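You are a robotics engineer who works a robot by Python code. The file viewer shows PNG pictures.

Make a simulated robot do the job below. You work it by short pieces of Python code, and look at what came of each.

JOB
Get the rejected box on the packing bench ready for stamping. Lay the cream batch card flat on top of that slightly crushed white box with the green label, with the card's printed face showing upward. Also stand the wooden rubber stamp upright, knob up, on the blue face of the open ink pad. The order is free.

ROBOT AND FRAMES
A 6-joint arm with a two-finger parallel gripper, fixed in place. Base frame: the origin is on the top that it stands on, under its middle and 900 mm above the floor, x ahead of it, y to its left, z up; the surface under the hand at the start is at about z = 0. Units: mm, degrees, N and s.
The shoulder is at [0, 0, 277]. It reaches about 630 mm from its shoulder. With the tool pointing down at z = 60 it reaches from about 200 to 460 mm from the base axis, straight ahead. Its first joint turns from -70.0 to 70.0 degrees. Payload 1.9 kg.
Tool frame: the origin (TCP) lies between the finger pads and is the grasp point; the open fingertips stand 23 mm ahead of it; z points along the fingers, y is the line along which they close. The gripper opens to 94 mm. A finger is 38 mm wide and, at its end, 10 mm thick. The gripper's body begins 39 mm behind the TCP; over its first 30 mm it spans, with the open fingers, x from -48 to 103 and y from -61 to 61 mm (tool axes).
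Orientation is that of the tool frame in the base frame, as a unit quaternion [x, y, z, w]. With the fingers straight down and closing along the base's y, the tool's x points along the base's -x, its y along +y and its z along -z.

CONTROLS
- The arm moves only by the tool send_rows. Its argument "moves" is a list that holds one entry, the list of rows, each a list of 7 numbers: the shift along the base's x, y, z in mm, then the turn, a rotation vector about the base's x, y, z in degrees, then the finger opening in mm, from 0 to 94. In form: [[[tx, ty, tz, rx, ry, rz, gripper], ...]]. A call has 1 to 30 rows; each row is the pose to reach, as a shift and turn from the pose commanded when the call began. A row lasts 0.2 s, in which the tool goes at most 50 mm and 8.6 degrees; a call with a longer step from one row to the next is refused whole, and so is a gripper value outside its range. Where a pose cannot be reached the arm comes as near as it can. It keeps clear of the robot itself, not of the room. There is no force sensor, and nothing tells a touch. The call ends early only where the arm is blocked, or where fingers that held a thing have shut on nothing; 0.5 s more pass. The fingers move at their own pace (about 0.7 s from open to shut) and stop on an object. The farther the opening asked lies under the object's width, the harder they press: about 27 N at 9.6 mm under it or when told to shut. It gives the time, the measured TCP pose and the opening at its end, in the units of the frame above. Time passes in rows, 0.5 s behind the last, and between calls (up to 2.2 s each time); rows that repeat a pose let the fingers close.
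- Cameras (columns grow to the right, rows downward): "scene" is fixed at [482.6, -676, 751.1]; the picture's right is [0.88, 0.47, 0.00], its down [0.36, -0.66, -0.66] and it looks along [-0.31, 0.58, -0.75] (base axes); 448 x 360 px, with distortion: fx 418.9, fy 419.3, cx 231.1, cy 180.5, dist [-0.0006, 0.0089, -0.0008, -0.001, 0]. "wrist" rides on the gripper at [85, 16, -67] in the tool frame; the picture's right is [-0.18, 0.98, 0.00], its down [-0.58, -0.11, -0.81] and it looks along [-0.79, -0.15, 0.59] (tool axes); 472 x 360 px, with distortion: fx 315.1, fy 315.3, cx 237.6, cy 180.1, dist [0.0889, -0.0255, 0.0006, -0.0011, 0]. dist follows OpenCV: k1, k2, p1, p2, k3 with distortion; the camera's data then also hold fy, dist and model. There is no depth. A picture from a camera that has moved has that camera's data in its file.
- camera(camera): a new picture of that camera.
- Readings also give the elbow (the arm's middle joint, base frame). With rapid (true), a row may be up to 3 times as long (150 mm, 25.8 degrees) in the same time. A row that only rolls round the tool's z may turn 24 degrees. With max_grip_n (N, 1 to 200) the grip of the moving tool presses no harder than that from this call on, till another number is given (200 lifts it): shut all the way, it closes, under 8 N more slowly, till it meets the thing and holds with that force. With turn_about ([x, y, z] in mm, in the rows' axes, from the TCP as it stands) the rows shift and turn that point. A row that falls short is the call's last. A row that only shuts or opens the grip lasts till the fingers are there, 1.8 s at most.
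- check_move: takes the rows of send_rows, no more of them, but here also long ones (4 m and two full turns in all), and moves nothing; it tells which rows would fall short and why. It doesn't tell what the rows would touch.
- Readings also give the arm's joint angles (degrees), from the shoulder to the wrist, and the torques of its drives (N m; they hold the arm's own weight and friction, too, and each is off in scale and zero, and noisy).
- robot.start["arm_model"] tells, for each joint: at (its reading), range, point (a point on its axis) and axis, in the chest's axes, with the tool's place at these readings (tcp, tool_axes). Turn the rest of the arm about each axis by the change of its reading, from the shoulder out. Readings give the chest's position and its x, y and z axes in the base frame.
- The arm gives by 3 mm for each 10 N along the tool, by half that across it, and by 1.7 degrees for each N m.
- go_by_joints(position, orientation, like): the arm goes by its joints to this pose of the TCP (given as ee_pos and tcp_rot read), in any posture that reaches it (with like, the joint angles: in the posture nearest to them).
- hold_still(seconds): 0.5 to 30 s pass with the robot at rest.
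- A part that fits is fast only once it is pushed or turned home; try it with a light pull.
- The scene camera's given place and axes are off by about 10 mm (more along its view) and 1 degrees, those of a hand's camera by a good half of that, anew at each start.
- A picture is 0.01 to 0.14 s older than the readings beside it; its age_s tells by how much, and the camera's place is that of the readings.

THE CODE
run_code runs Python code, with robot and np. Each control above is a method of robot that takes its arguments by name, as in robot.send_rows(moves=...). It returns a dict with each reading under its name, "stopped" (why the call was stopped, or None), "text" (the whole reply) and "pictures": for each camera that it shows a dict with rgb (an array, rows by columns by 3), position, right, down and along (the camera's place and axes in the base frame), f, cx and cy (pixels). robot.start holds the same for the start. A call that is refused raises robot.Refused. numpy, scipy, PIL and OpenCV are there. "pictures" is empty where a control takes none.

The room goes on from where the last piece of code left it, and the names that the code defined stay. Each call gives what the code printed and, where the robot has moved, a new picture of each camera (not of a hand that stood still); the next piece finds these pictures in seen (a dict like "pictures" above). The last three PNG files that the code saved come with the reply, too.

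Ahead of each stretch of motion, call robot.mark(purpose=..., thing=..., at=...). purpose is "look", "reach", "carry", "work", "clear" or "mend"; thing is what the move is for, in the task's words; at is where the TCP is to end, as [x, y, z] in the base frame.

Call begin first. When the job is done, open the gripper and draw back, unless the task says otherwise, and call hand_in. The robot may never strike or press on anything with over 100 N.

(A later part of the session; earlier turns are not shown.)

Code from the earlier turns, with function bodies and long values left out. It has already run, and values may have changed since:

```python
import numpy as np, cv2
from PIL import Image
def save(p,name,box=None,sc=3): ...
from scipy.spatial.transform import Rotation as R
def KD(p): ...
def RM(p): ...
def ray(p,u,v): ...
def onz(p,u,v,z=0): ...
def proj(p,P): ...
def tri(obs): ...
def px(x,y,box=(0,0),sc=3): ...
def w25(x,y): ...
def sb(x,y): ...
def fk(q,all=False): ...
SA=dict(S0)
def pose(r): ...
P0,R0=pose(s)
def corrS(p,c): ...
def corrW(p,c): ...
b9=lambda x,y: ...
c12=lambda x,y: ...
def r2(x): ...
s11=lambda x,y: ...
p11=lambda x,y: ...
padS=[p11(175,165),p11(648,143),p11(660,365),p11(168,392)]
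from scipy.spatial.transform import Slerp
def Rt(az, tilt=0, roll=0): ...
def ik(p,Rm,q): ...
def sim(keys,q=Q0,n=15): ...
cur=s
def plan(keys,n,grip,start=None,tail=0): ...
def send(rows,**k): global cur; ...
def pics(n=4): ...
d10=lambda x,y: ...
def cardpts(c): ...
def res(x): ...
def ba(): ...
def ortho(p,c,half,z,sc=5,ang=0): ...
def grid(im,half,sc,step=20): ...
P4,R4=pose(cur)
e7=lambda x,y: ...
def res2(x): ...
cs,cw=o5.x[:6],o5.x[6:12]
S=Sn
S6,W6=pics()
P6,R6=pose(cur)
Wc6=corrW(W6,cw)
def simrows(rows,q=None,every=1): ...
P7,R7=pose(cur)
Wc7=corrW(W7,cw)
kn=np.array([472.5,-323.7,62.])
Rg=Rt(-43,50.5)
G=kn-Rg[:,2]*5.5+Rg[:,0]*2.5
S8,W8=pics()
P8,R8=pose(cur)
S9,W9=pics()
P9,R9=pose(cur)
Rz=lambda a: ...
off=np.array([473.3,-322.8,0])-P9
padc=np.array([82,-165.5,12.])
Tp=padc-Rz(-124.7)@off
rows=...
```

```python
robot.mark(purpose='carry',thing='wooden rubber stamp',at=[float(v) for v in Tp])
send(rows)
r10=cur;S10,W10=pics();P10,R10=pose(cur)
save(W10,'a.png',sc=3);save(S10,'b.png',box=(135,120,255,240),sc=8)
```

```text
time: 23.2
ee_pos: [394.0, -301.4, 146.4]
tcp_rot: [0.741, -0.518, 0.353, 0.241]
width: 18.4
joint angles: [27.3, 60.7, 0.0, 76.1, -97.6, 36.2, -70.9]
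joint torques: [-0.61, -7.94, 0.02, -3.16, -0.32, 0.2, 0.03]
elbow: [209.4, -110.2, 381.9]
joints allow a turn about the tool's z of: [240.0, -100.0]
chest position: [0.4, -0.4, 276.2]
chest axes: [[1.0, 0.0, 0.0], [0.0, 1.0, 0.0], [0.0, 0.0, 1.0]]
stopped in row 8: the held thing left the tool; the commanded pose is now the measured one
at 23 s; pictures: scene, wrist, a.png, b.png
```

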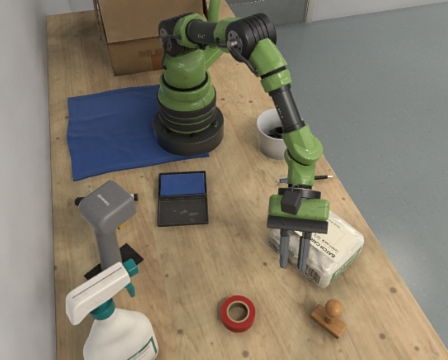

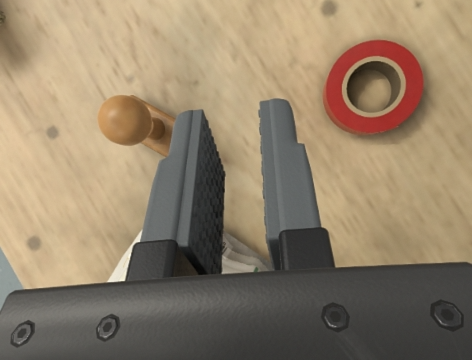

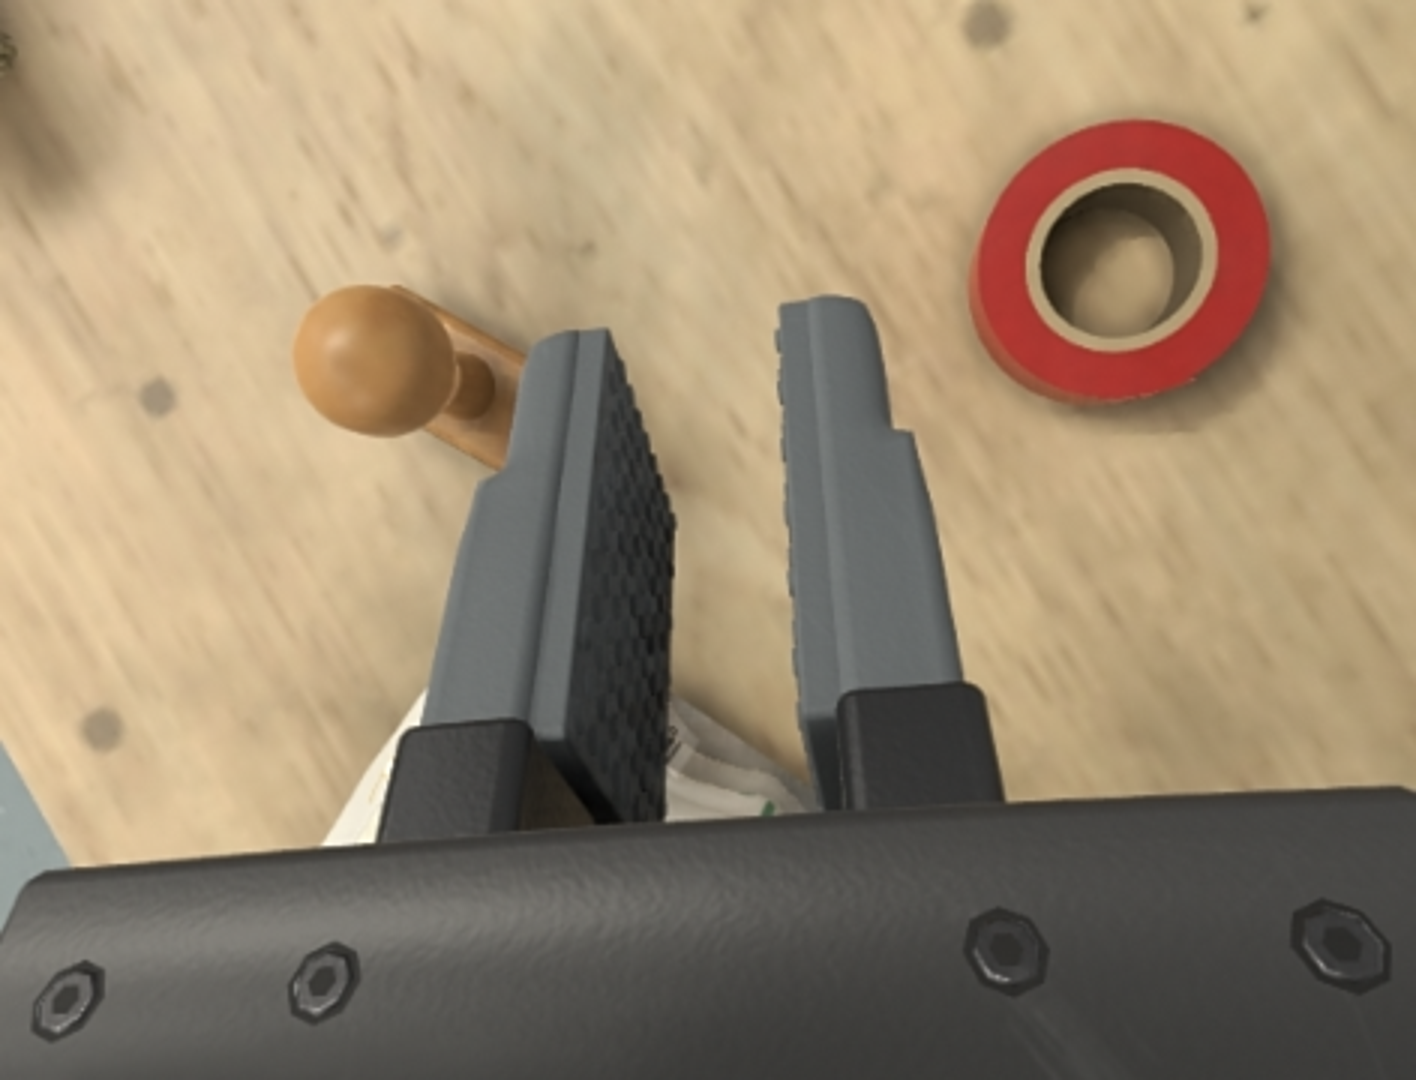

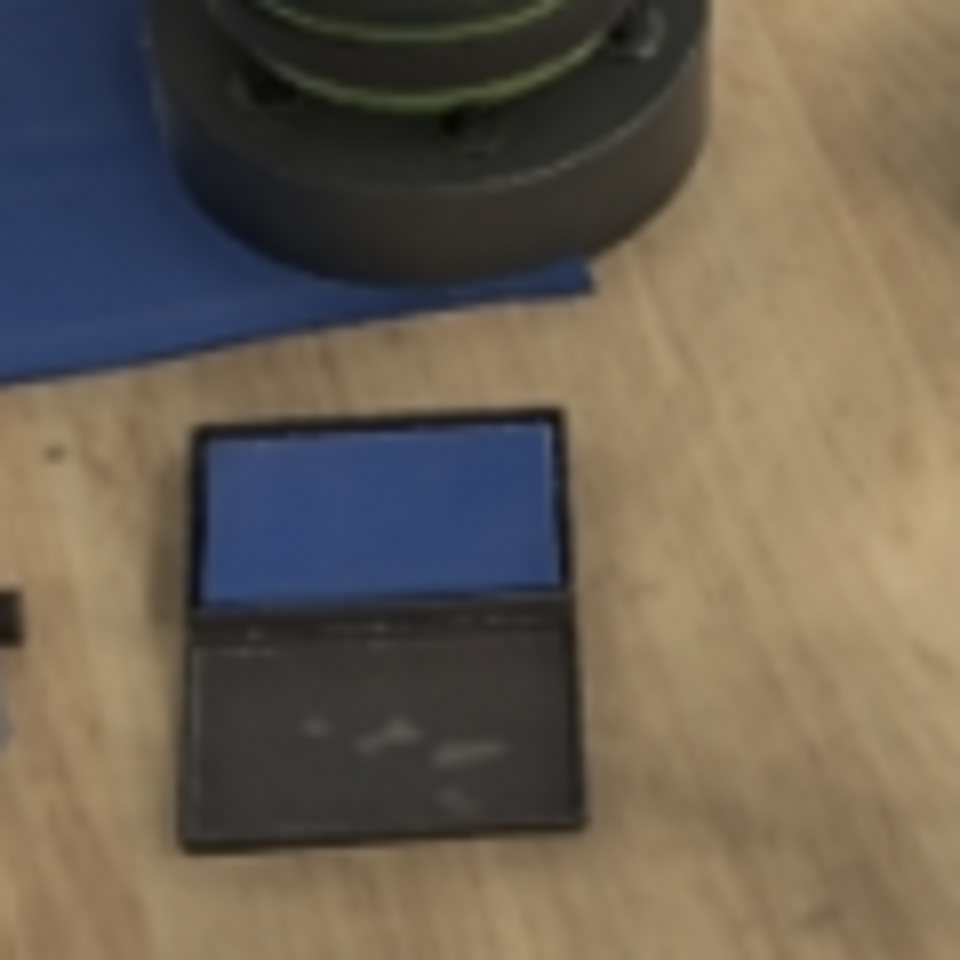

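```python
save(S10,'a.png',box=(285,280,365,360),sc=11)
save(S10,'b.png',box=(260,185,375,300),sc=8)
d=np.abs(S10['rgb']-S6['rgb']).max(-1);Image.fromarray(np.clip(d*4,0,255).astype(np.uint8)).resize((1344,1080)).save('c.png')
Wc10=corrW(W10,cw)
for a,b in [((102,729),(1180,871)),((157,397),(1146,1008)),((987,24),(540,995))]:
    print(tri([(Wc10,*px(*a)),(S,*px(*b))]),onz(Wc10,*px(*a)),onz(S,*px(*b)))
print(onz(Wc10,*px(375,361),61))
```

```text
(array([ 579.8, -193.1,   -3.5]), [0.3, 0.3]) [ 576.9 -195.1    0. ] [ 579.4 -195.     0. ]
(array([ 582.7, -292.7,   -3. ]), [0.5, 0.5]) [ 579.9 -293.3    0. ] [ 582.5 -293.7    0. ]
(array([ 322.8, -446.6,   21.4]), [59.9, 59.9]) [ 378.5 -432.6    0. ] [ 258.3 -456.8    0. ]
[ 486.1 -317.    61. ]
at 23 s; pictures: a.png, b.png, c.png
```

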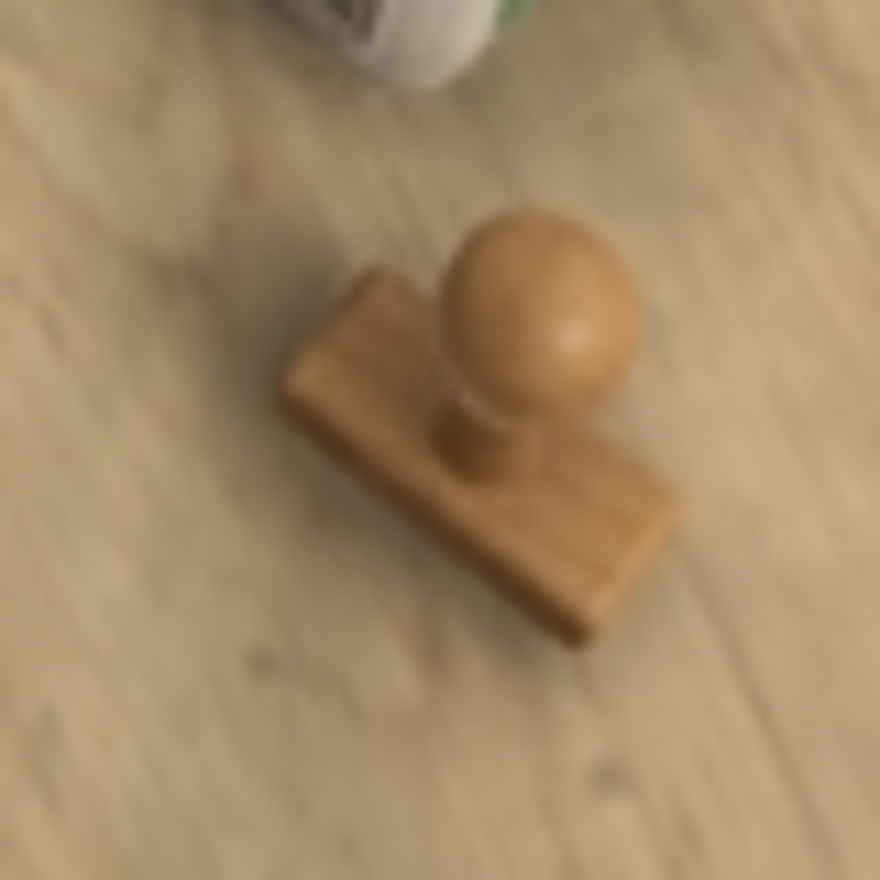

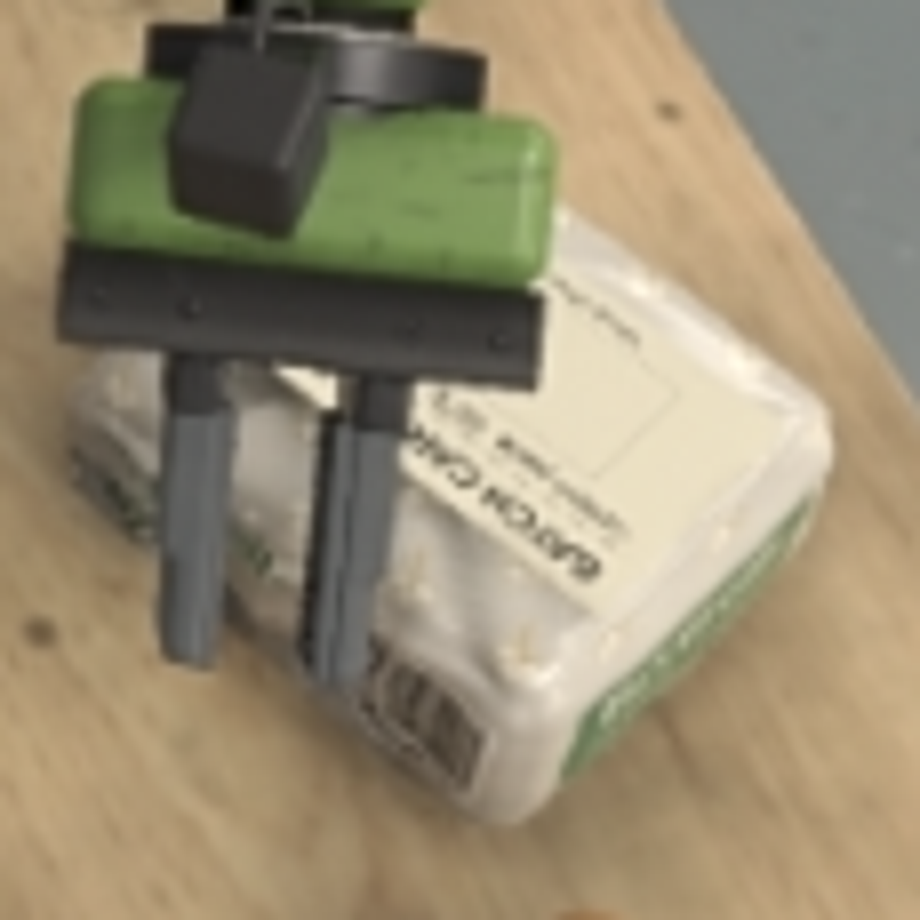

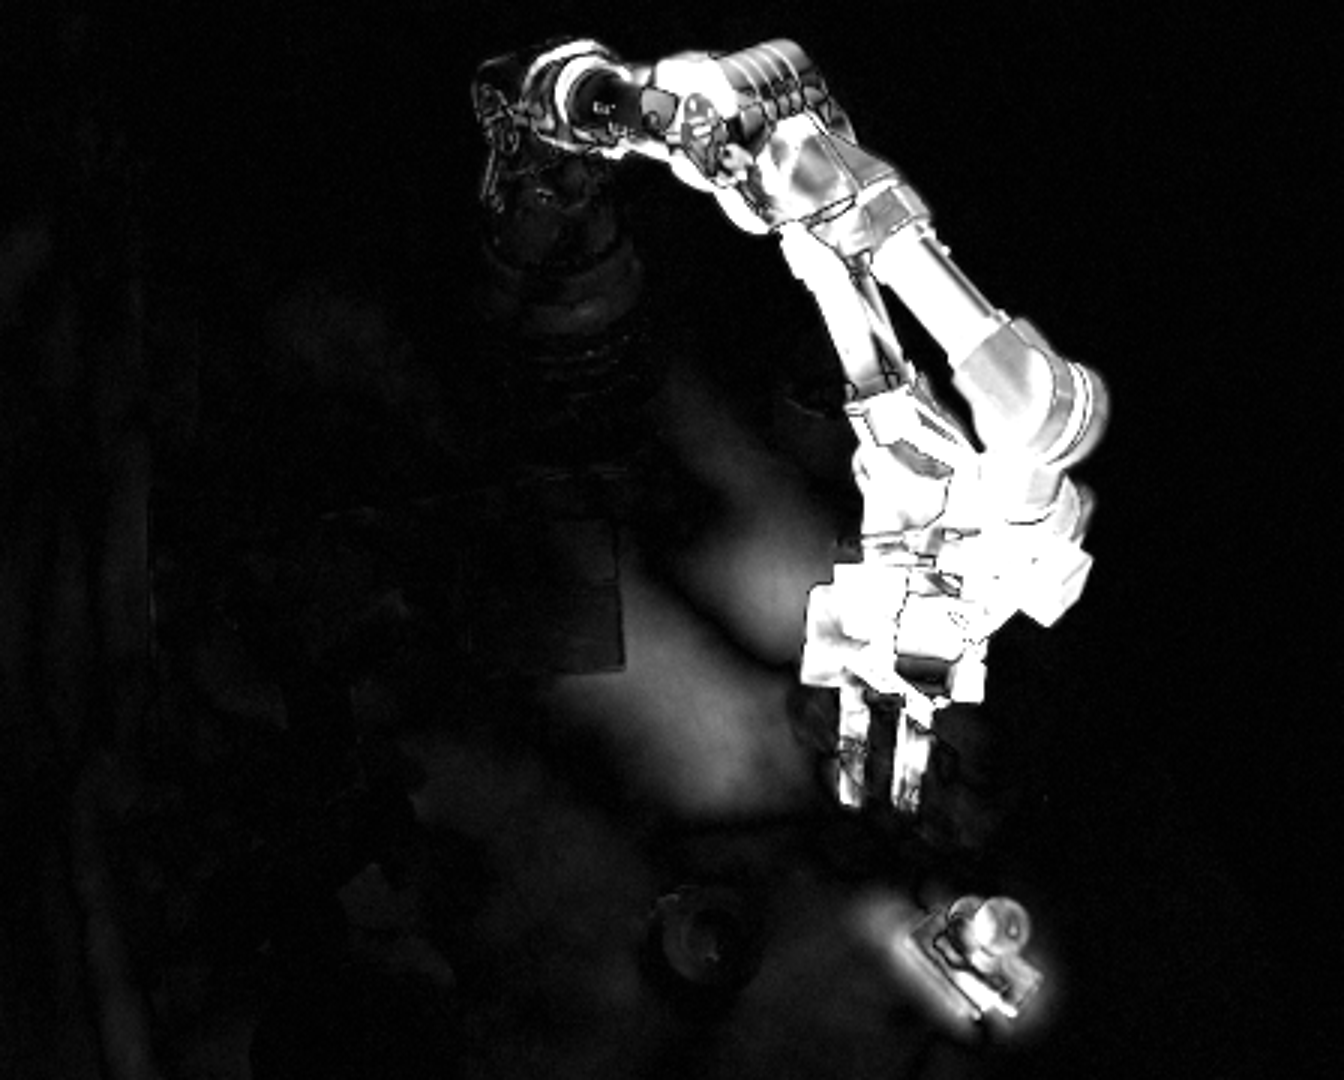

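```python
kn2,e=tri([(Wc10,*px(375,361)),(S,*s11(541,316))]);print(kn2,e)
Pp=np.array([onz(S,*s11(*u),16) for u in [(281,388),(377,264),(686,500),(587,628)]]);print(Pp.mean(0),[ (round(np.linalg.norm(d),1),round(np.degrees(np.arctan2(d[1],d[0])),1)) for d in np.roll(Pp,-1,0)-Pp])
for Wp,a,b in [(Wc6,(520,435),(521,652)),(Wc6,(470,322),(414,580)),(Wc6,(398,175),(316,510)),(Wc7,(647,787),(492,712)),(Wc7,(674,745),(470,797))]:
    print(tri([(Wp,*px(*a)),(S,*sb(*b))]))
print('W6 outline z62',np.array([onz(Wc6,*px(*u),62) for u in [(365,150),(425,250),(440,330),(470,385),(500,440),(540,457),(600,455)]]))
print('W7 outline z55',np.array([onz(Wc7,*px(*u),55) for u in [(500,803),(570,760),(620,727),(660,727),(700,760),(735,815)]]))
print('card corner',tri([(Wc6,*px(608,461)),(S,*e7(526,719))]),tri([(Wc6,*px(956,418)),(S,*e7(690,545))]))
# side box of the hand from two scene views
def tool_cam(Pq,Rq):
    q=dict(S);q['position']=Rq.T@(S['position']-Pq)
    for k in('right','down','along'):q[k]=Rq.T@S[k]
    return q
print(tri([(tool_cam(P0,R0),*px(620,608,(265,30),7)),(tool_cam(P4,R4),*e7(598,445)),(tool_cam(P6,R6),*e7(628,340))]))
T6=tool_cam(P6,R6)
for u in [(628,340),(712,258),(730,183),(643,268)]:
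    o_,d_=ray(T6,*e7(*u));print(o_+d_*(-48-o_[0])/d_[0])
```

```text
[ 487.3 -316.7   59.8] [0.6, 0.6]
[ 487.3 -318.6   16. ] [(np.float64(28.7), np.float64(76.7)), (np.float64(60.2), np.float64(-14.3)), (np.float64(28.7), np.float64(-105.5)), (np.float64(59.1), np.float64(165.8))]
(array([ 446.9, -247.6,   64. ]), [0.4, 0.4])
(array([ 418.5, -238.9,   60.5]), [0.9, 0.9])
(array([ 390.2, -230.3,   57.5]), [0.2, 0.2])
(array([ 447.3, -266.8,   66.2]), [1.4, 1.4])
(array([ 448.3, -258.6,   12.6]), [1.0, 1.0])
W6 outline z62 [[ 382.8 -229.    62. ]
 [ 401.8 -233.8   62. ]
 [ 417.3 -244.1   62. ]
 [ 431.6 -248.7   62. ]
 [ 448.  -253.9   62. ]
 [ 456.9 -249.5   62. ]
 [ 463.  -237.1   62. ]]
W7 outline z55 [[ 469.  -242.3   55. ]
 [ 463.2 -257.3   55. ]
 [ 459.3 -268.2   55. ]
 [ 453.3 -272.9   55. ]
 [ 443.8 -272.7   55. ]
 [ 432.7 -268.8   55. ]]
card corner (array([ 460.6, -233.3,   67. ]), [0.3, 0.3]) (array([ 483.2, -160.6,   68.7]), [0.3, 0.3])
(array([-47.8, -15.1, -50.8]), [0.6, 0.4, 1.0])
[-48.  -13.3 -47.9]
[-48.   21.3 -48.8]
[-48.   14.4 -82.7]
[-48.  -19.9 -81. ]
at 23 s; pictures: none, as the robot has not moved
```

```python
from scipy.spatial import ConvexHull
ob=[(x,y,64) for x,y in [(380,-232),(417,-245),(448,-255),(458,-250),(465,-235),(490,-150),(360,-110),(330,-215)]]+[(x,y,z) for z in(0,48) for x,y in [(325,-228),(380,-245),(430,-262),(452,-267),(463,-262),(472,-240),(497,-150),(360,-100)]]+[(461,-234,68),(484,-160,69),(337,-194,67)]
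HE=ConvexHull(np.array(ob,float)).equations
def blk(x,y,z,n=7): return np.array(np.meshgrid(np.linspace(*x,n),np.linspace(*y,2*n),np.linspace(*z,n))).reshape(3,-1).T
hand=np.vstack([blk((-48,-26),(-19,21),(-82,-48)),blk((-26,26),(-61,61),(-85,-39)),blk((-19,19),(-46,-26),(-39,23)),blk((-19,19),(26,46),(-39,23)),blk((-42,42),(-30,30),(-105,-88))])
def clear(p,Rm): return ((hand@Rm.T+p)@HE[:,:3].T+HE[:,3]).max(1).min()
print('first grasp',clear(P9,R9))
kn2=np.array([487.3,-317,60.5]);out=[]
for az in (-42,-39,-36,-33,-30,-26,-22,-18):
  for tl in (49,52,55,58,62):
    for ro in (-20,0,20):
      for ox,oz in((-3,4),(-5,6),(-5,9)):
        Rm=Rt(az,tl,ro);p=kn2-Rm@[ox,0,oz];c=clear(p,Rm)
        if c<3: continue
        q,e=ik(p,Rm,np.array([33,88,0,32,-70,12 if az<-31 else -12,-110.]))
        if e<.05 and q[3]>22: out.append((az,tl,ro,ox,oz,round(c,1),q))
for r_ in out: print(*r_)
```

```text
first grasp 6.13934605711016
-39 52 20 -5 6 3.2 [  31.5   92.8    0.    23.7  -30.8   15.2 -132.8]
-36 52 0 -5 6 3.6 [  32.2   92.5    0.    24.5  -18.6   13.3 -166. ]
-36 52 0 -5 9 3.9 [  32.2   90.     0.    29.7  -22.7   10.2 -160.3]
-36 52 20 -5 6 3.3 [  32.4   92.3    0.    25.   -18.1   12.9 -146.4]
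-36 52 20 -5 9 3.4 [  32.4   89.9    0.    30.1  -22.1    9.9 -140.8]
-33 52 0 -3 4 4.6 [  33.1   93.7    0.    22.5   -3.2   13.7 -183.7]
-33 52 0 -5 6 6.0 [  33.1   92.3    0.    25.    -2.9   12.4 -183.4]
-33 52 0 -5 9 6.5 [  33.1   89.8    0.    30.1   -2.     9.3 -182.7]
-33 52 20 -5 6 3.4 [  33.3   92.2    0.    25.3   -1.9   12.2 -164.4]
-33 52 20 -5 9 4.1 [  33.3   89.8    0.    30.3   -0.7    9.1 -164. ]
-33 55 0 -5 6 4.1 [  33.1   90.3    0.    31.7    0.     3.4 -181.8]
-33 55 0 -5 9 4.3 [  33.1   88.5    0.    35.5    2.2    1.1 -182.8]
-30 52 0 -5 6 8.6 [  34.    92.5    0.    24.3 -161.1  -13.5  -14.3]
-30 52 0 -5 9 9.2 [  34.    90.     0.    29.6 -156.9  -10.4  -20.1]
-30 52 20 -5 6 3.6 [  34.2   92.5    0.    24.3 -160.2  -13.5    4.7]
-30 52 20 -5 9 5.0 [  34.2   90.     0.    29.7 -155.8  -10.4   -1.3]
-30 55 0 -3 4 5.2 [  34.    91.6    0.    29.4 -139.4   -6.   -39.8]
-30 55 0 -5 6 6.6 [  34.    90.5    0.    31.3 -133.9   -5.4  -45.6]
-30 55 0 -5 9 7.0 [  34.    88.7    0.    35.1 -110.    -4.1  -70.3]
-30 58 0 -3 4 3.3 [  34.1   90.8    0.    33.8  -52.4   -4.9 -127.4]
-30 58 0 -5 6 4.7 [  34.1   89.7    0.    35.6  -45.7   -5.4 -133.8]
-30 58 0 -5 9 4.9 [  34.1   88.1    0.    38.9  -33.2   -7.  -145.7]
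-26 52 0 -5 9 10.3 [  35.2   90.8    0.    27.8 -139.8  -14.   -38.3]
-26 52 20 -5 9 7.3 [  35.4   91.     0.    27.5 -139.4  -14.3  -18.6]
-26 55 0 -3 4 5.7 [  35.2   92.5    0.    27.4 -122.9  -10.8  -56.7]
-26 55 0 -5 6 7.3 [  35.3   91.2    0.    29.5 -118.6  -10.2  -61.3]
-26 55 0 -5 9 7.8 [  35.3   89.3    0.    33.7 -105.2   -9.2  -75.4]
-26 55 20 -5 6 4.4 [  35.5   91.4    0.    29.3 -118.7  -10.5  -41.2]
-26 55 20 -5 9 5.1 [  35.5   89.4    0.    33.5 -105.5   -9.5  -55.1]
-26 58 0 -3 4 3.2 [  35.4   91.4    0.    32.3  -78.3   -9.3 -102.2]
-26 58 0 -5 6 4.8 [  35.4   90.3    0.    34.1  -73.2   -9.5 -107.2]
-26 58 0 -5 9 4.8 [  35.4   88.6    0.    37.6  -61.5  -10.3 -118.6]
-26 58 20 -5 9 3.0 [ 35.6  88.8   0.   37.4 -62.6 -10.4 -97.6]
-22 52 0 -5 9 7.5 [  36.4   92.5    0.    23.7 -132.7  -19.5  -45.2]
-22 52 20 -5 9 10.7 [  36.6   92.9    0.    23.  -133.1  -20.   -24.7]
-22 55 0 -3 4 4.0 [  36.5   94.3    0.    23.2 -120.8  -16.7  -58.4]
-22 55 0 -5 6 5.6 [  36.5   92.8    0.    25.9 -117.   -16.   -62.7]
-22 55 0 -5 9 5.1 [  36.6   90.5    0.    30.8 -107.2  -14.7  -73.4]
-22 55 20 -3 4 5.7 [  36.6   94.5    0.    22.7 -121.3  -17.   -37.7]
-22 55 20 -5 6 7.7 [  36.7   93.1    0.    25.2 -117.8  -16.4  -41.8]
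-22 55 20 -5 9 8.6 [  36.8   90.7    0.    30.3 -108.   -15.   -52.6]
-22 58 0 -5 6 3.5 [ 36.6  91.5   0.   31.2 -87.1 -14.3 -93.6]
-22 58 20 -3 4 3.8 [ 36.8  92.9   0.   28.8 -91.9 -14.5 -68.7]
-22 58 20 -5 6 5.8 [ 36.9  91.7   0.   30.7 -88.3 -14.5 -72.4]
-22 58 20 -5 9 6.5 [ 37.   89.9   0.   34.7 -78.9 -14.7 -81.9]
-22 62 20 -5 6 3.3 [  37.1   91.3    0.    35.   -56.7  -17.6 -102.5]
-22 62 20 -5 9 3.7 [  37.2   89.7    0.    38.4  -51.1  -18.8 -107.8]
-18 55 0 -5 9 4.6 [  37.8   92.6    0.    25.7 -111.5  -20.9  -68.5]
-18 55 20 -5 9 12.2 [  38.    93.1    0.    24.7 -112.6  -21.4  -47.1]
-18 58 20 -3 4 7.2 [  38.    95.6    0.    22.3 -102.9  -20.5  -56.8]
-18 58 20 -5 6 9.2 [ 38.1  94.1   0.   25.1 -99.2 -20.2 -61. ]
-18 58 20 -5 9 10.1 [ 38.2  91.7   0.   30.2 -90.6 -19.8 -70.2]
-18 62 20 -3 4 4.8 [ 38.3  94.4   0.   28.3 -75.  -20.9 -84.8]
-18 62 20 -5 6 6.7 [ 38.4  93.2   0.   30.5 -72.2 -21.2 -87.7]
-18 62 20 -5 9 7.3 [ 38.5  91.3   0.   34.5 -66.  -22.  -93.9]
at 23 s; pictures: none, as the robot has not moved
```

```python
Rg2=Rt(-26.5,54);G2=kn2-Rg2@[-4,0,5];print(G2,clear(G2,Rg2))
qG,e=ik(G2,Rg2,np.array([35,91,0,29,-120,-10,-60.]));print(qG,e)
pre2=G2+[-8,4,50];qP,e=ik(pre2,Rg2,qG);print(qP,e)
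def ease(n):
    t=np.linspace(0,1,401);v=np.minimum(1,np.minimum(t,1-t)/.28);v=v*v*(3-2*v)*.85+.15;c=np.r_[0,np.cumsum((v[1:]+v[:-1])/2)];c/=c[-1]
    return np.interp(np.arange(1,n+1)/n,t,c)
def jrows(q1,n,g):
    p0,r0=pose(cur);q0,_=ik(p0,r0,np.array(cur['joint angles']));print('q0',q0);rows=[]
    for x in ease(n):
        p,Rm=fk(q0+(q1-q0)*x);rows.append(list(map(float,np.r_[p-p0,np.degrees(R.from_matrix(Rm@r0.T).as_rotvec()),g[0]+(g[1]-g[0])*min(1,x*1.5)])))
    return rows
rows=jrows(qP,9,(22,54));simrows(rows)
g=list(map(float,np.r_[G2-P10,rows[-1][3:]]))
c_=robot.check_move(moves=[rows+[g]]);print({k:v for k,v in c_.items() if k!='pictures'})
```

```text
[ 485.8 -316.2   66.7] 7.682576510102592
[  35.1   92.3    0.    26.7 -133.5  -11.6  -45.3] 0.0006409969379118399
[ 35.2  77.    0.   47.9 -99.3  -8.3 -81.6] 0.0017217471506014237
q0 [ 27.4  60.2   0.   76.6 -97.6  36.  -70.9]
0 [ 398.6 -302.6  144.8] [ 27.7  60.8   0.   75.6 -97.7  34.4 -71.3] 0.0 lowest 115.0
1 [ 410.4 -305.5  140.9] [ 28.5  62.5   0.   72.7 -97.8  29.9 -72.4] 0.0 lowest 111.0
2 [ 425.9 -308.9  135.9] [ 29.6  64.9   0.   68.6 -98.1  23.5 -73.9] 0.0 lowest 105.0
3 [ 440.1 -311.3  131.3] [ 30.8  67.3   0.   64.4 -98.3  17.1 -75.5] 0.0 lowest 100.0
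4 [ 452.5 -312.8  127.2] [ 31.9  69.8   0.   60.2 -98.6  10.6 -77. ] 0.0 lowest 96.0
5 [ 463.1 -313.4  123.4] [ 33.   72.2   0.   56.  -98.8   4.2 -78.6] 0.0 lowest 93.0
6 [ 471.5 -313.2  120. ] [ 34.2  74.6   0.   51.9 -99.1  -2.2 -80.1] 0.0 lowest 90.0
7 [ 476.3 -312.6  117.6] [ 34.9  76.3   0.   49.  -99.3  -6.7 -81.2] 0.0 lowest 88.0
8 [ 477.8 -312.2  116.7] [ 35.2  77.    0.   47.9 -99.3  -8.3 -81.6] 0.0 lowest 88.0
{'stopped': None, 'text': 'every row is in reach', 'every row is in reach': ''}
at 23 s; pictures: scene, wrist
```

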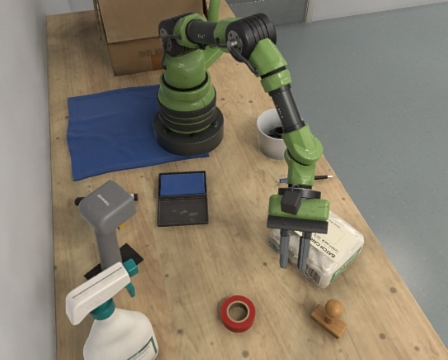

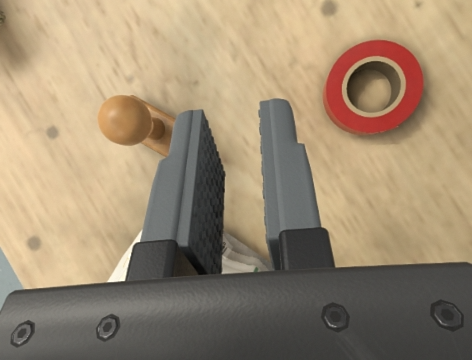

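```python
robot.mark(purpose='mend',thing='wooden rubber stamp',at=[float(v) for v in G2])
send(rows,max_grip_n=200)
r11=cur;S11,W11=pics();P11,R11=pose(cur)
print(proj(corrW(W11,cw),kn2)*3+1, np.degrees(R.from_matrix(R11@Rg2.T).as_rotvec()))
save(W11,'a.png',sc=3);save(S11,'b.png',box=(250,200,410,360),sc=6)
```

```text
time: 25.5
ee_pos: [477.4, -311.2, 116.5]
tcp_rot: [0.867, -0.205, 0.442, 0.103]
width: 54.3
joint angles: [35.2, 77.3, 0.0, 47.2, -102.5, -8.4, -78.2]
joint torques: [-0.26, -9.41, 0.04, -3.46, 0.09, 0.08, 0.07]
elbow: [210.2, -150.7, 306.5]
joints allow a turn about the tool's z of: [260.0, -100.0]
chest position: [0.4, -0.4, 276.2]
chest axes: [[1.0, 0.0, 0.0], [0.0, 1.0, 0.0], [0.0, 0.0, 1.0]]
[[756.8 505. ]] [ 0.1 -0.1 -0. ]
at 25 s; pictures: scene, wrist, a.png, b.png
```

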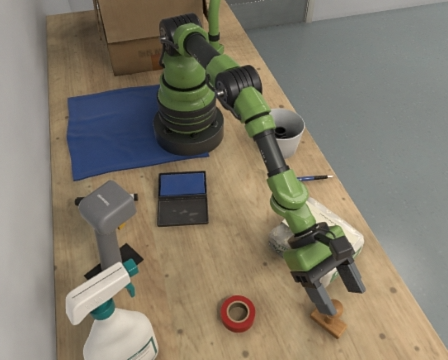

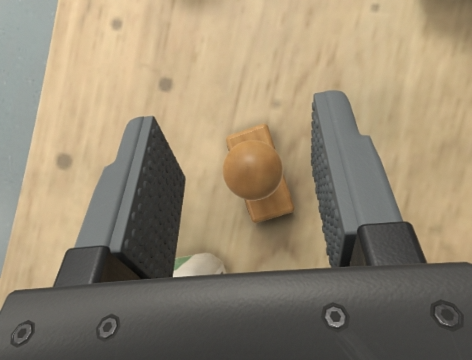

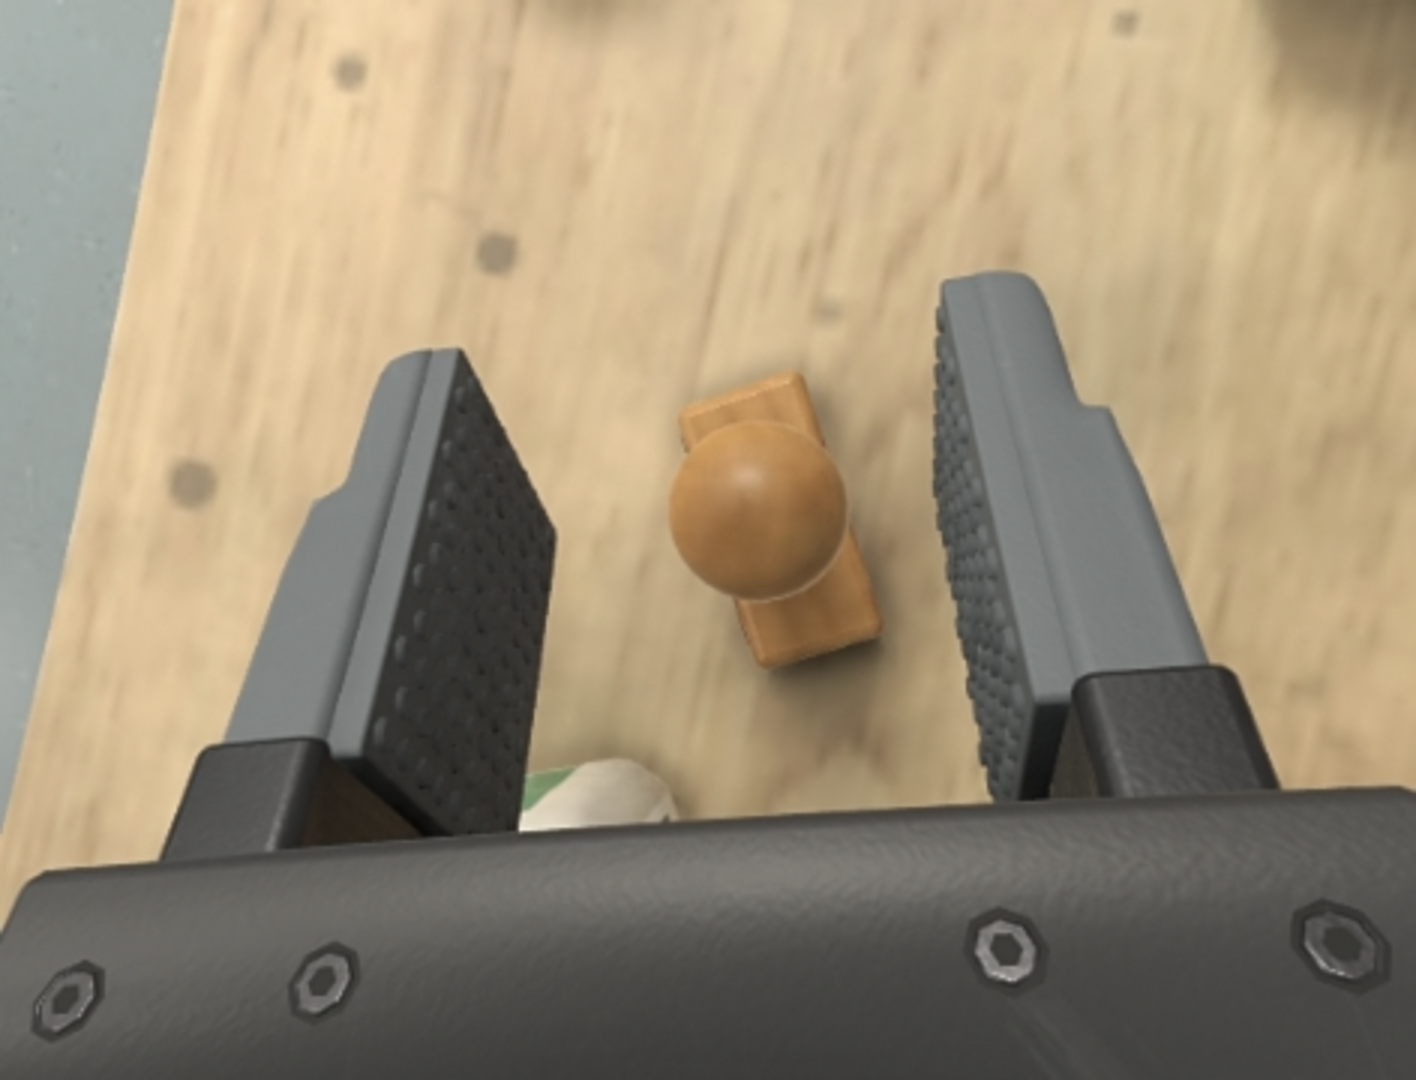

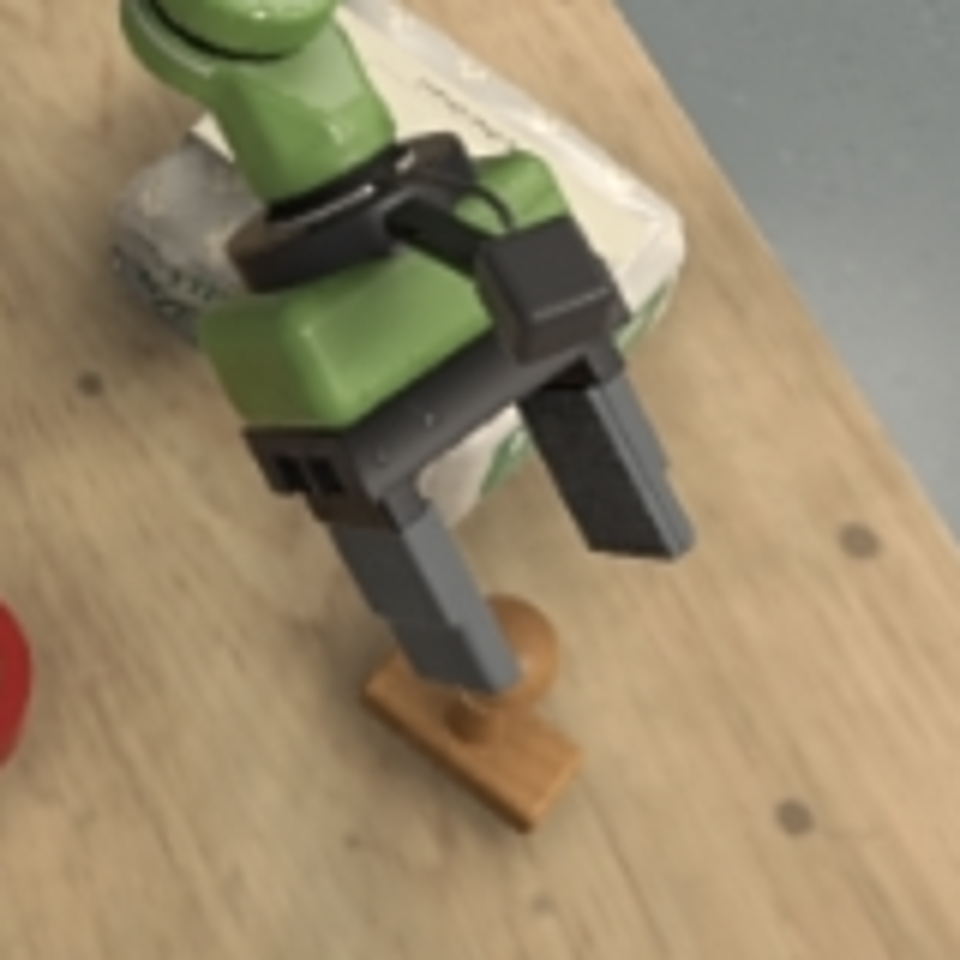

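```python
Wc11=corrW(W11,cw)
kn2=onz(Wc11,*px(758,510),60.3);print(kn2)
Pp=np.array([onz(Wc11,*px(*u),14) for u in [(677,411),(800,370),(884,636),(761,671)]]);print(Pp.mean(0),[ (round(np.linalg.norm(d),1),round(np.degrees(np.arctan2(d[1],d[0])),1)) for d in np.roll(Pp,-1,0)-Pp])
G2=kn2-Rg2@[-2,0,4];print(G2,clear(G2,Rg2))
rows=plan([(G2+[-1,0.5,18],Rg2),(G2,Rg2)],7,54);simrows(rows);t_=robot.check_move(moves=[rows])['text'];print(t_)
if t_.startswith('every'):
    send(rows)
    r12=cur;S12,W12=pics();P12,R12=pose(cur)
    print(proj(corrW(W12,cw),kn2)*3+1,R12.T@(kn2-P12))
    save(W12,'a.png',sc=3);save(S12,'b.png',box=(250,200,410,360),sc=6)
```

```text
[ 486.4 -316.7   60.3]
[ 485.5 -316.4   14. ] [(np.float64(29.1), np.float64(-105.7)), (np.float64(61.6), np.float64(164.6)), (np.float64(28.3), np.float64(74.2)), (np.float64(61.5), np.float64(-14.7))]
[ 484.6 -315.8   64.3] 5.072769225732827
max step 9.9 0.0
0 [ 478.2 -311.7  113.5] [ 35.2  77.6   0.   47.5 -98.1  -8.3 -82.6] 0.0 lowest 84.0
1 [ 480.1 -313.   105.4] [  35.2   79.9    0.    44.4 -103.8   -8.5  -76.9] 0.0 lowest 76.0
2 [ 481.9 -314.3   95.7] [  35.1   82.7    0.    40.7 -110.3   -8.8  -70.2] 0.0 lowest 67.0
3 [ 483.3 -315.1   85.9] [  35.1   85.5    0.    37.  -116.3   -9.2  -63.9] 0.0 lowest 57.0
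4 [ 484.1 -315.5   76. ] [  35.1   88.4    0.    33.2 -121.9   -9.7  -58. ] 0.0 lowest 47.0
5 [ 484.5 -315.8   67.5] [  35.1   91.     0.    29.4 -127.3  -10.5  -52.1] 0.0 lowest 39.0
6 [ 484.6 -315.8   64.3] [  35.1   92.1    0.    27.9 -129.4  -10.8  -49.9] 0.0 lowest 35.0
every row is in reach
time: 27.2
ee_pos: [485.0, -317.1, 63.7]
tcp_rot: [0.866, -0.204, 0.444, 0.106]
width: 54.3
joint angles: [35.1, 93.3, 0.0, 25.8, -131.9, -11.2, -47.2]
joint torques: [-0.09, -9.19, -0.05, -3.78, 0.03, 0.33, 0.09]
elbow: [211.1, -147.5, 239.5]
joints allow a turn about the tool's z of: [220.0, -130.0]
chest position: [0.4, -0.4, 276.2]
chest axes: [[1.0, 0.0, 0.0], [0.0, 1.0, 0.0], [0.0, 0.0, 1.0]]
[[714.1 567.3]] [-2.1 -1.   2.9]
at 27 s; pictures: scene, wrist, a.png, b.png
```

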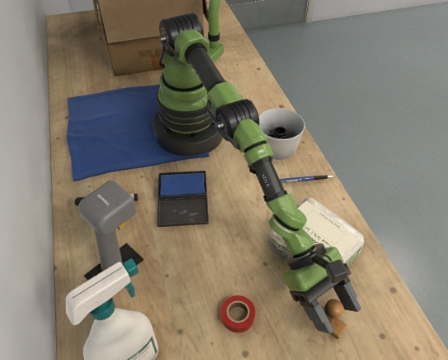

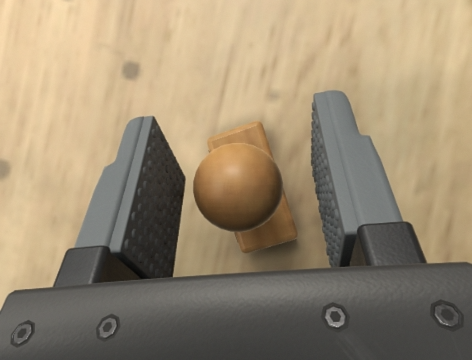

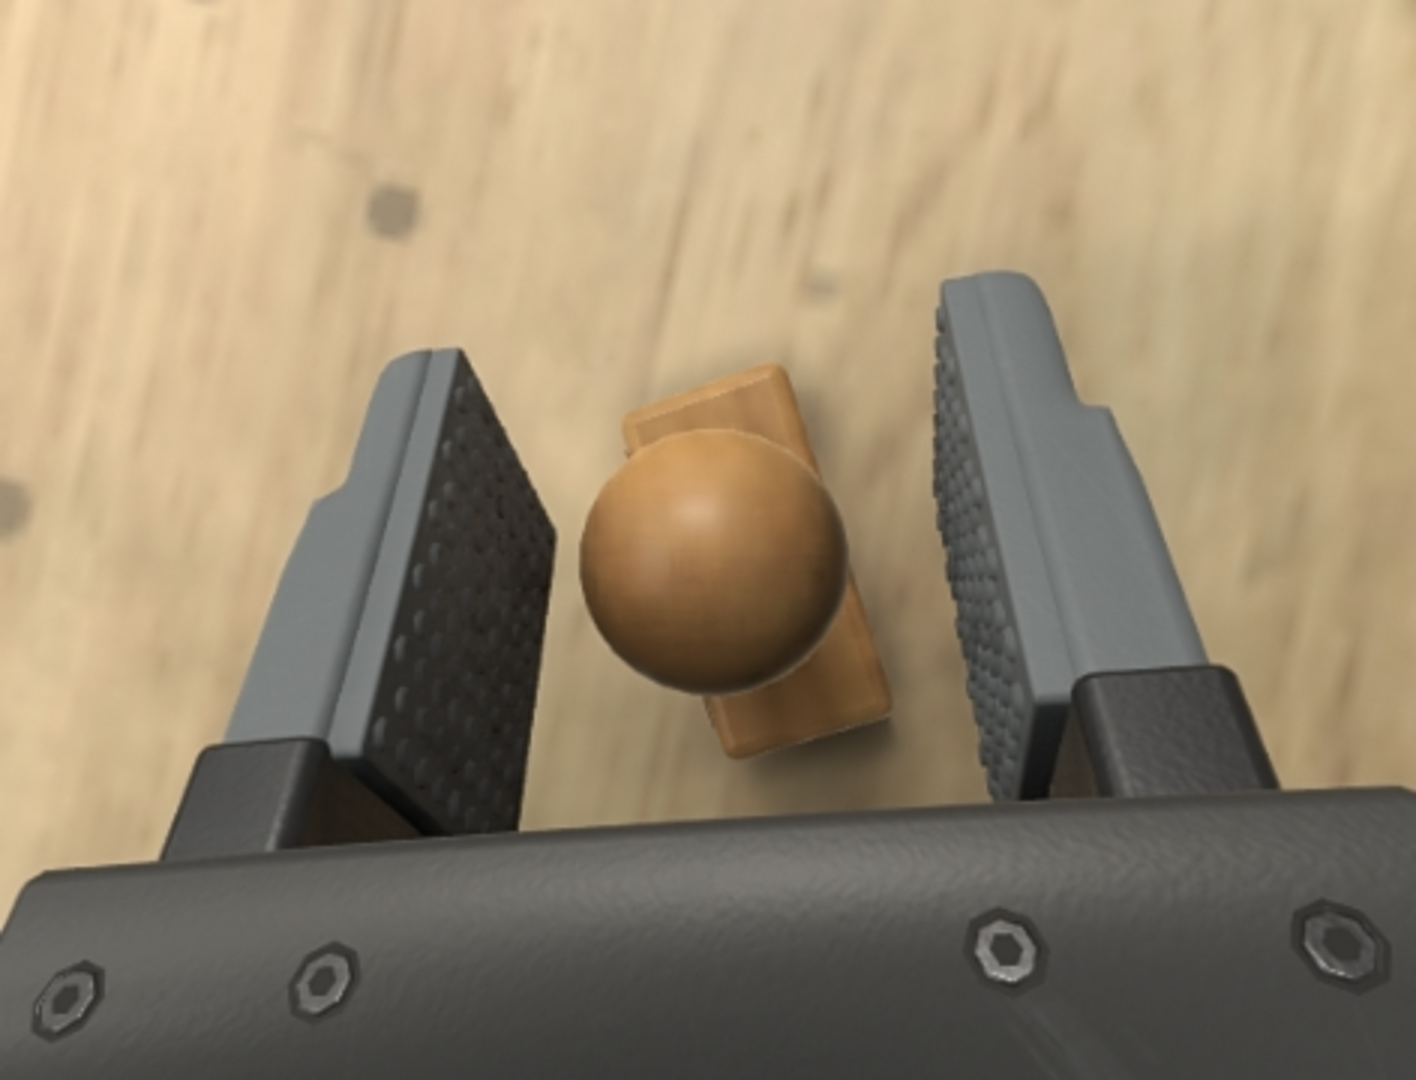

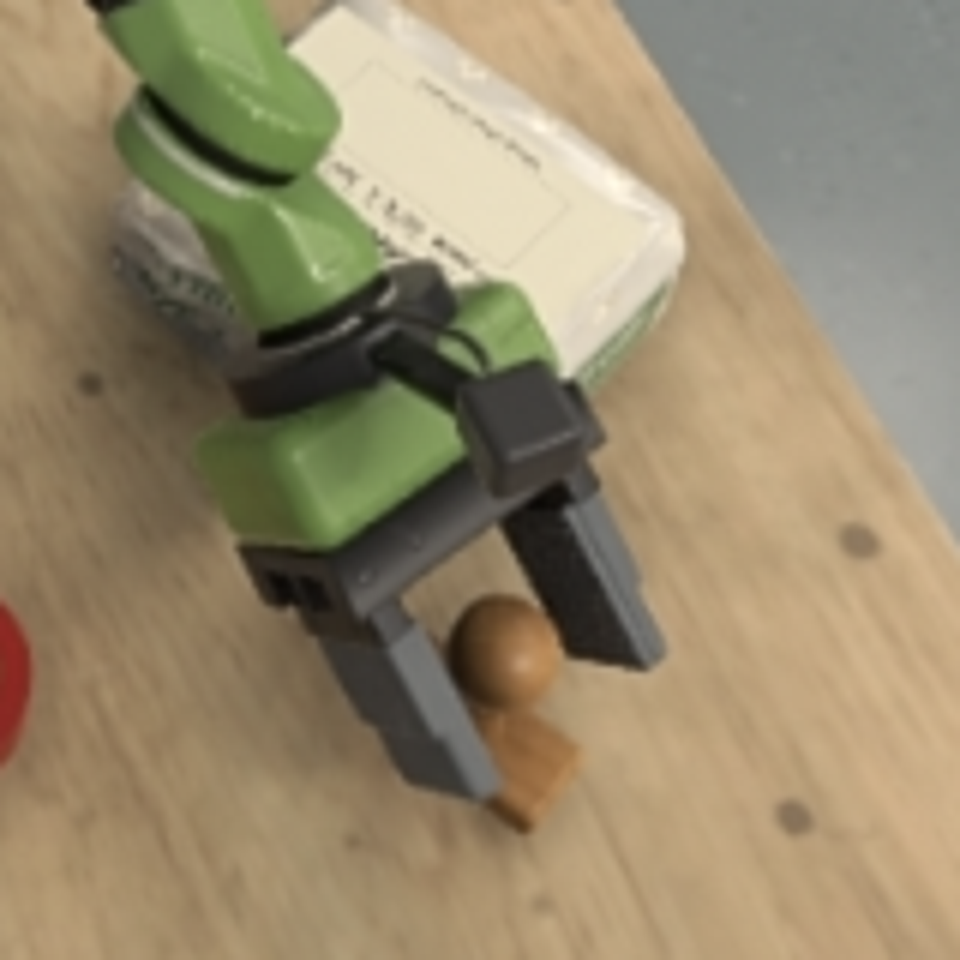

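```python
robot.mark(purpose='mend',thing='wooden rubber stamp',at=[float(v) for v in P12+[0,0,18]])
send([[0,0,0,0,0,0,15]])
r13=cur;S13,W13=pics();P13,R13=pose(cur)
if 27<cur['width']<34:
    send(plan([(P13+[-1,0.5,18],R13)],4,15))
r14=cur;S14,W14=pics();P14,R14=pose(cur)
Image.fromarray(np.hstack([W13['rgb'][60:300,130:350],W14['rgb'][60:300,130:350]]).astype(np.uint8)).resize((1320,720),Image.BICUBIC).save('a.png');save(S14,'b.png',box=(250,200,410,360),sc=6)
```

```text
time: 28.0
ee_pos: [484.9, -316.9, 63.7]
tcp_rot: [0.867, -0.202, 0.443, 0.108]
width: 30.0
joint angles: [35.0, 93.2, 0.0, 25.7, -134.5, -11.2, -44.9]
joint torques: [-0.31, -9.94, 0.02, -3.65, 0.17, 0.48, 0.03]
elbow: [209.7, -145.2, 237.7]
joints allow a turn about the tool's z of: [220.0, -130.0]
chest position: [0.4, -0.4, 276.2]
chest axes: [[1.0, 0.0, 0.0], [0.0, 1.0, 0.0], [0.0, 0.0, 1.0]]
max step 5.9 0.0
time: 29.2
ee_pos: [482.7, -316.0, 81.7]
tcp_rot: [0.868, -0.202, 0.441, 0.108]
width: 30.0
joint angles: [35.0, 87.4, 0.0, 33.9, -124.7, -9.5, -55.7]
joint torques: [-0.36, -10.28, -0.01, -3.36, 0.21, 0.44, 0.02]
elbow: [214.6, -147.4, 264.4]
joints allow a turn about the tool's z of: [230.0, -120.0]
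chest position: [0.4, -0.4, 276.2]
chest axes: [[1.0, 0.0, 0.0], [0.0, 1.0, 0.0], [0.0, 0.0, 1.0]]
at 29 s; pictures: scene, wrist, a.png, b.png
```

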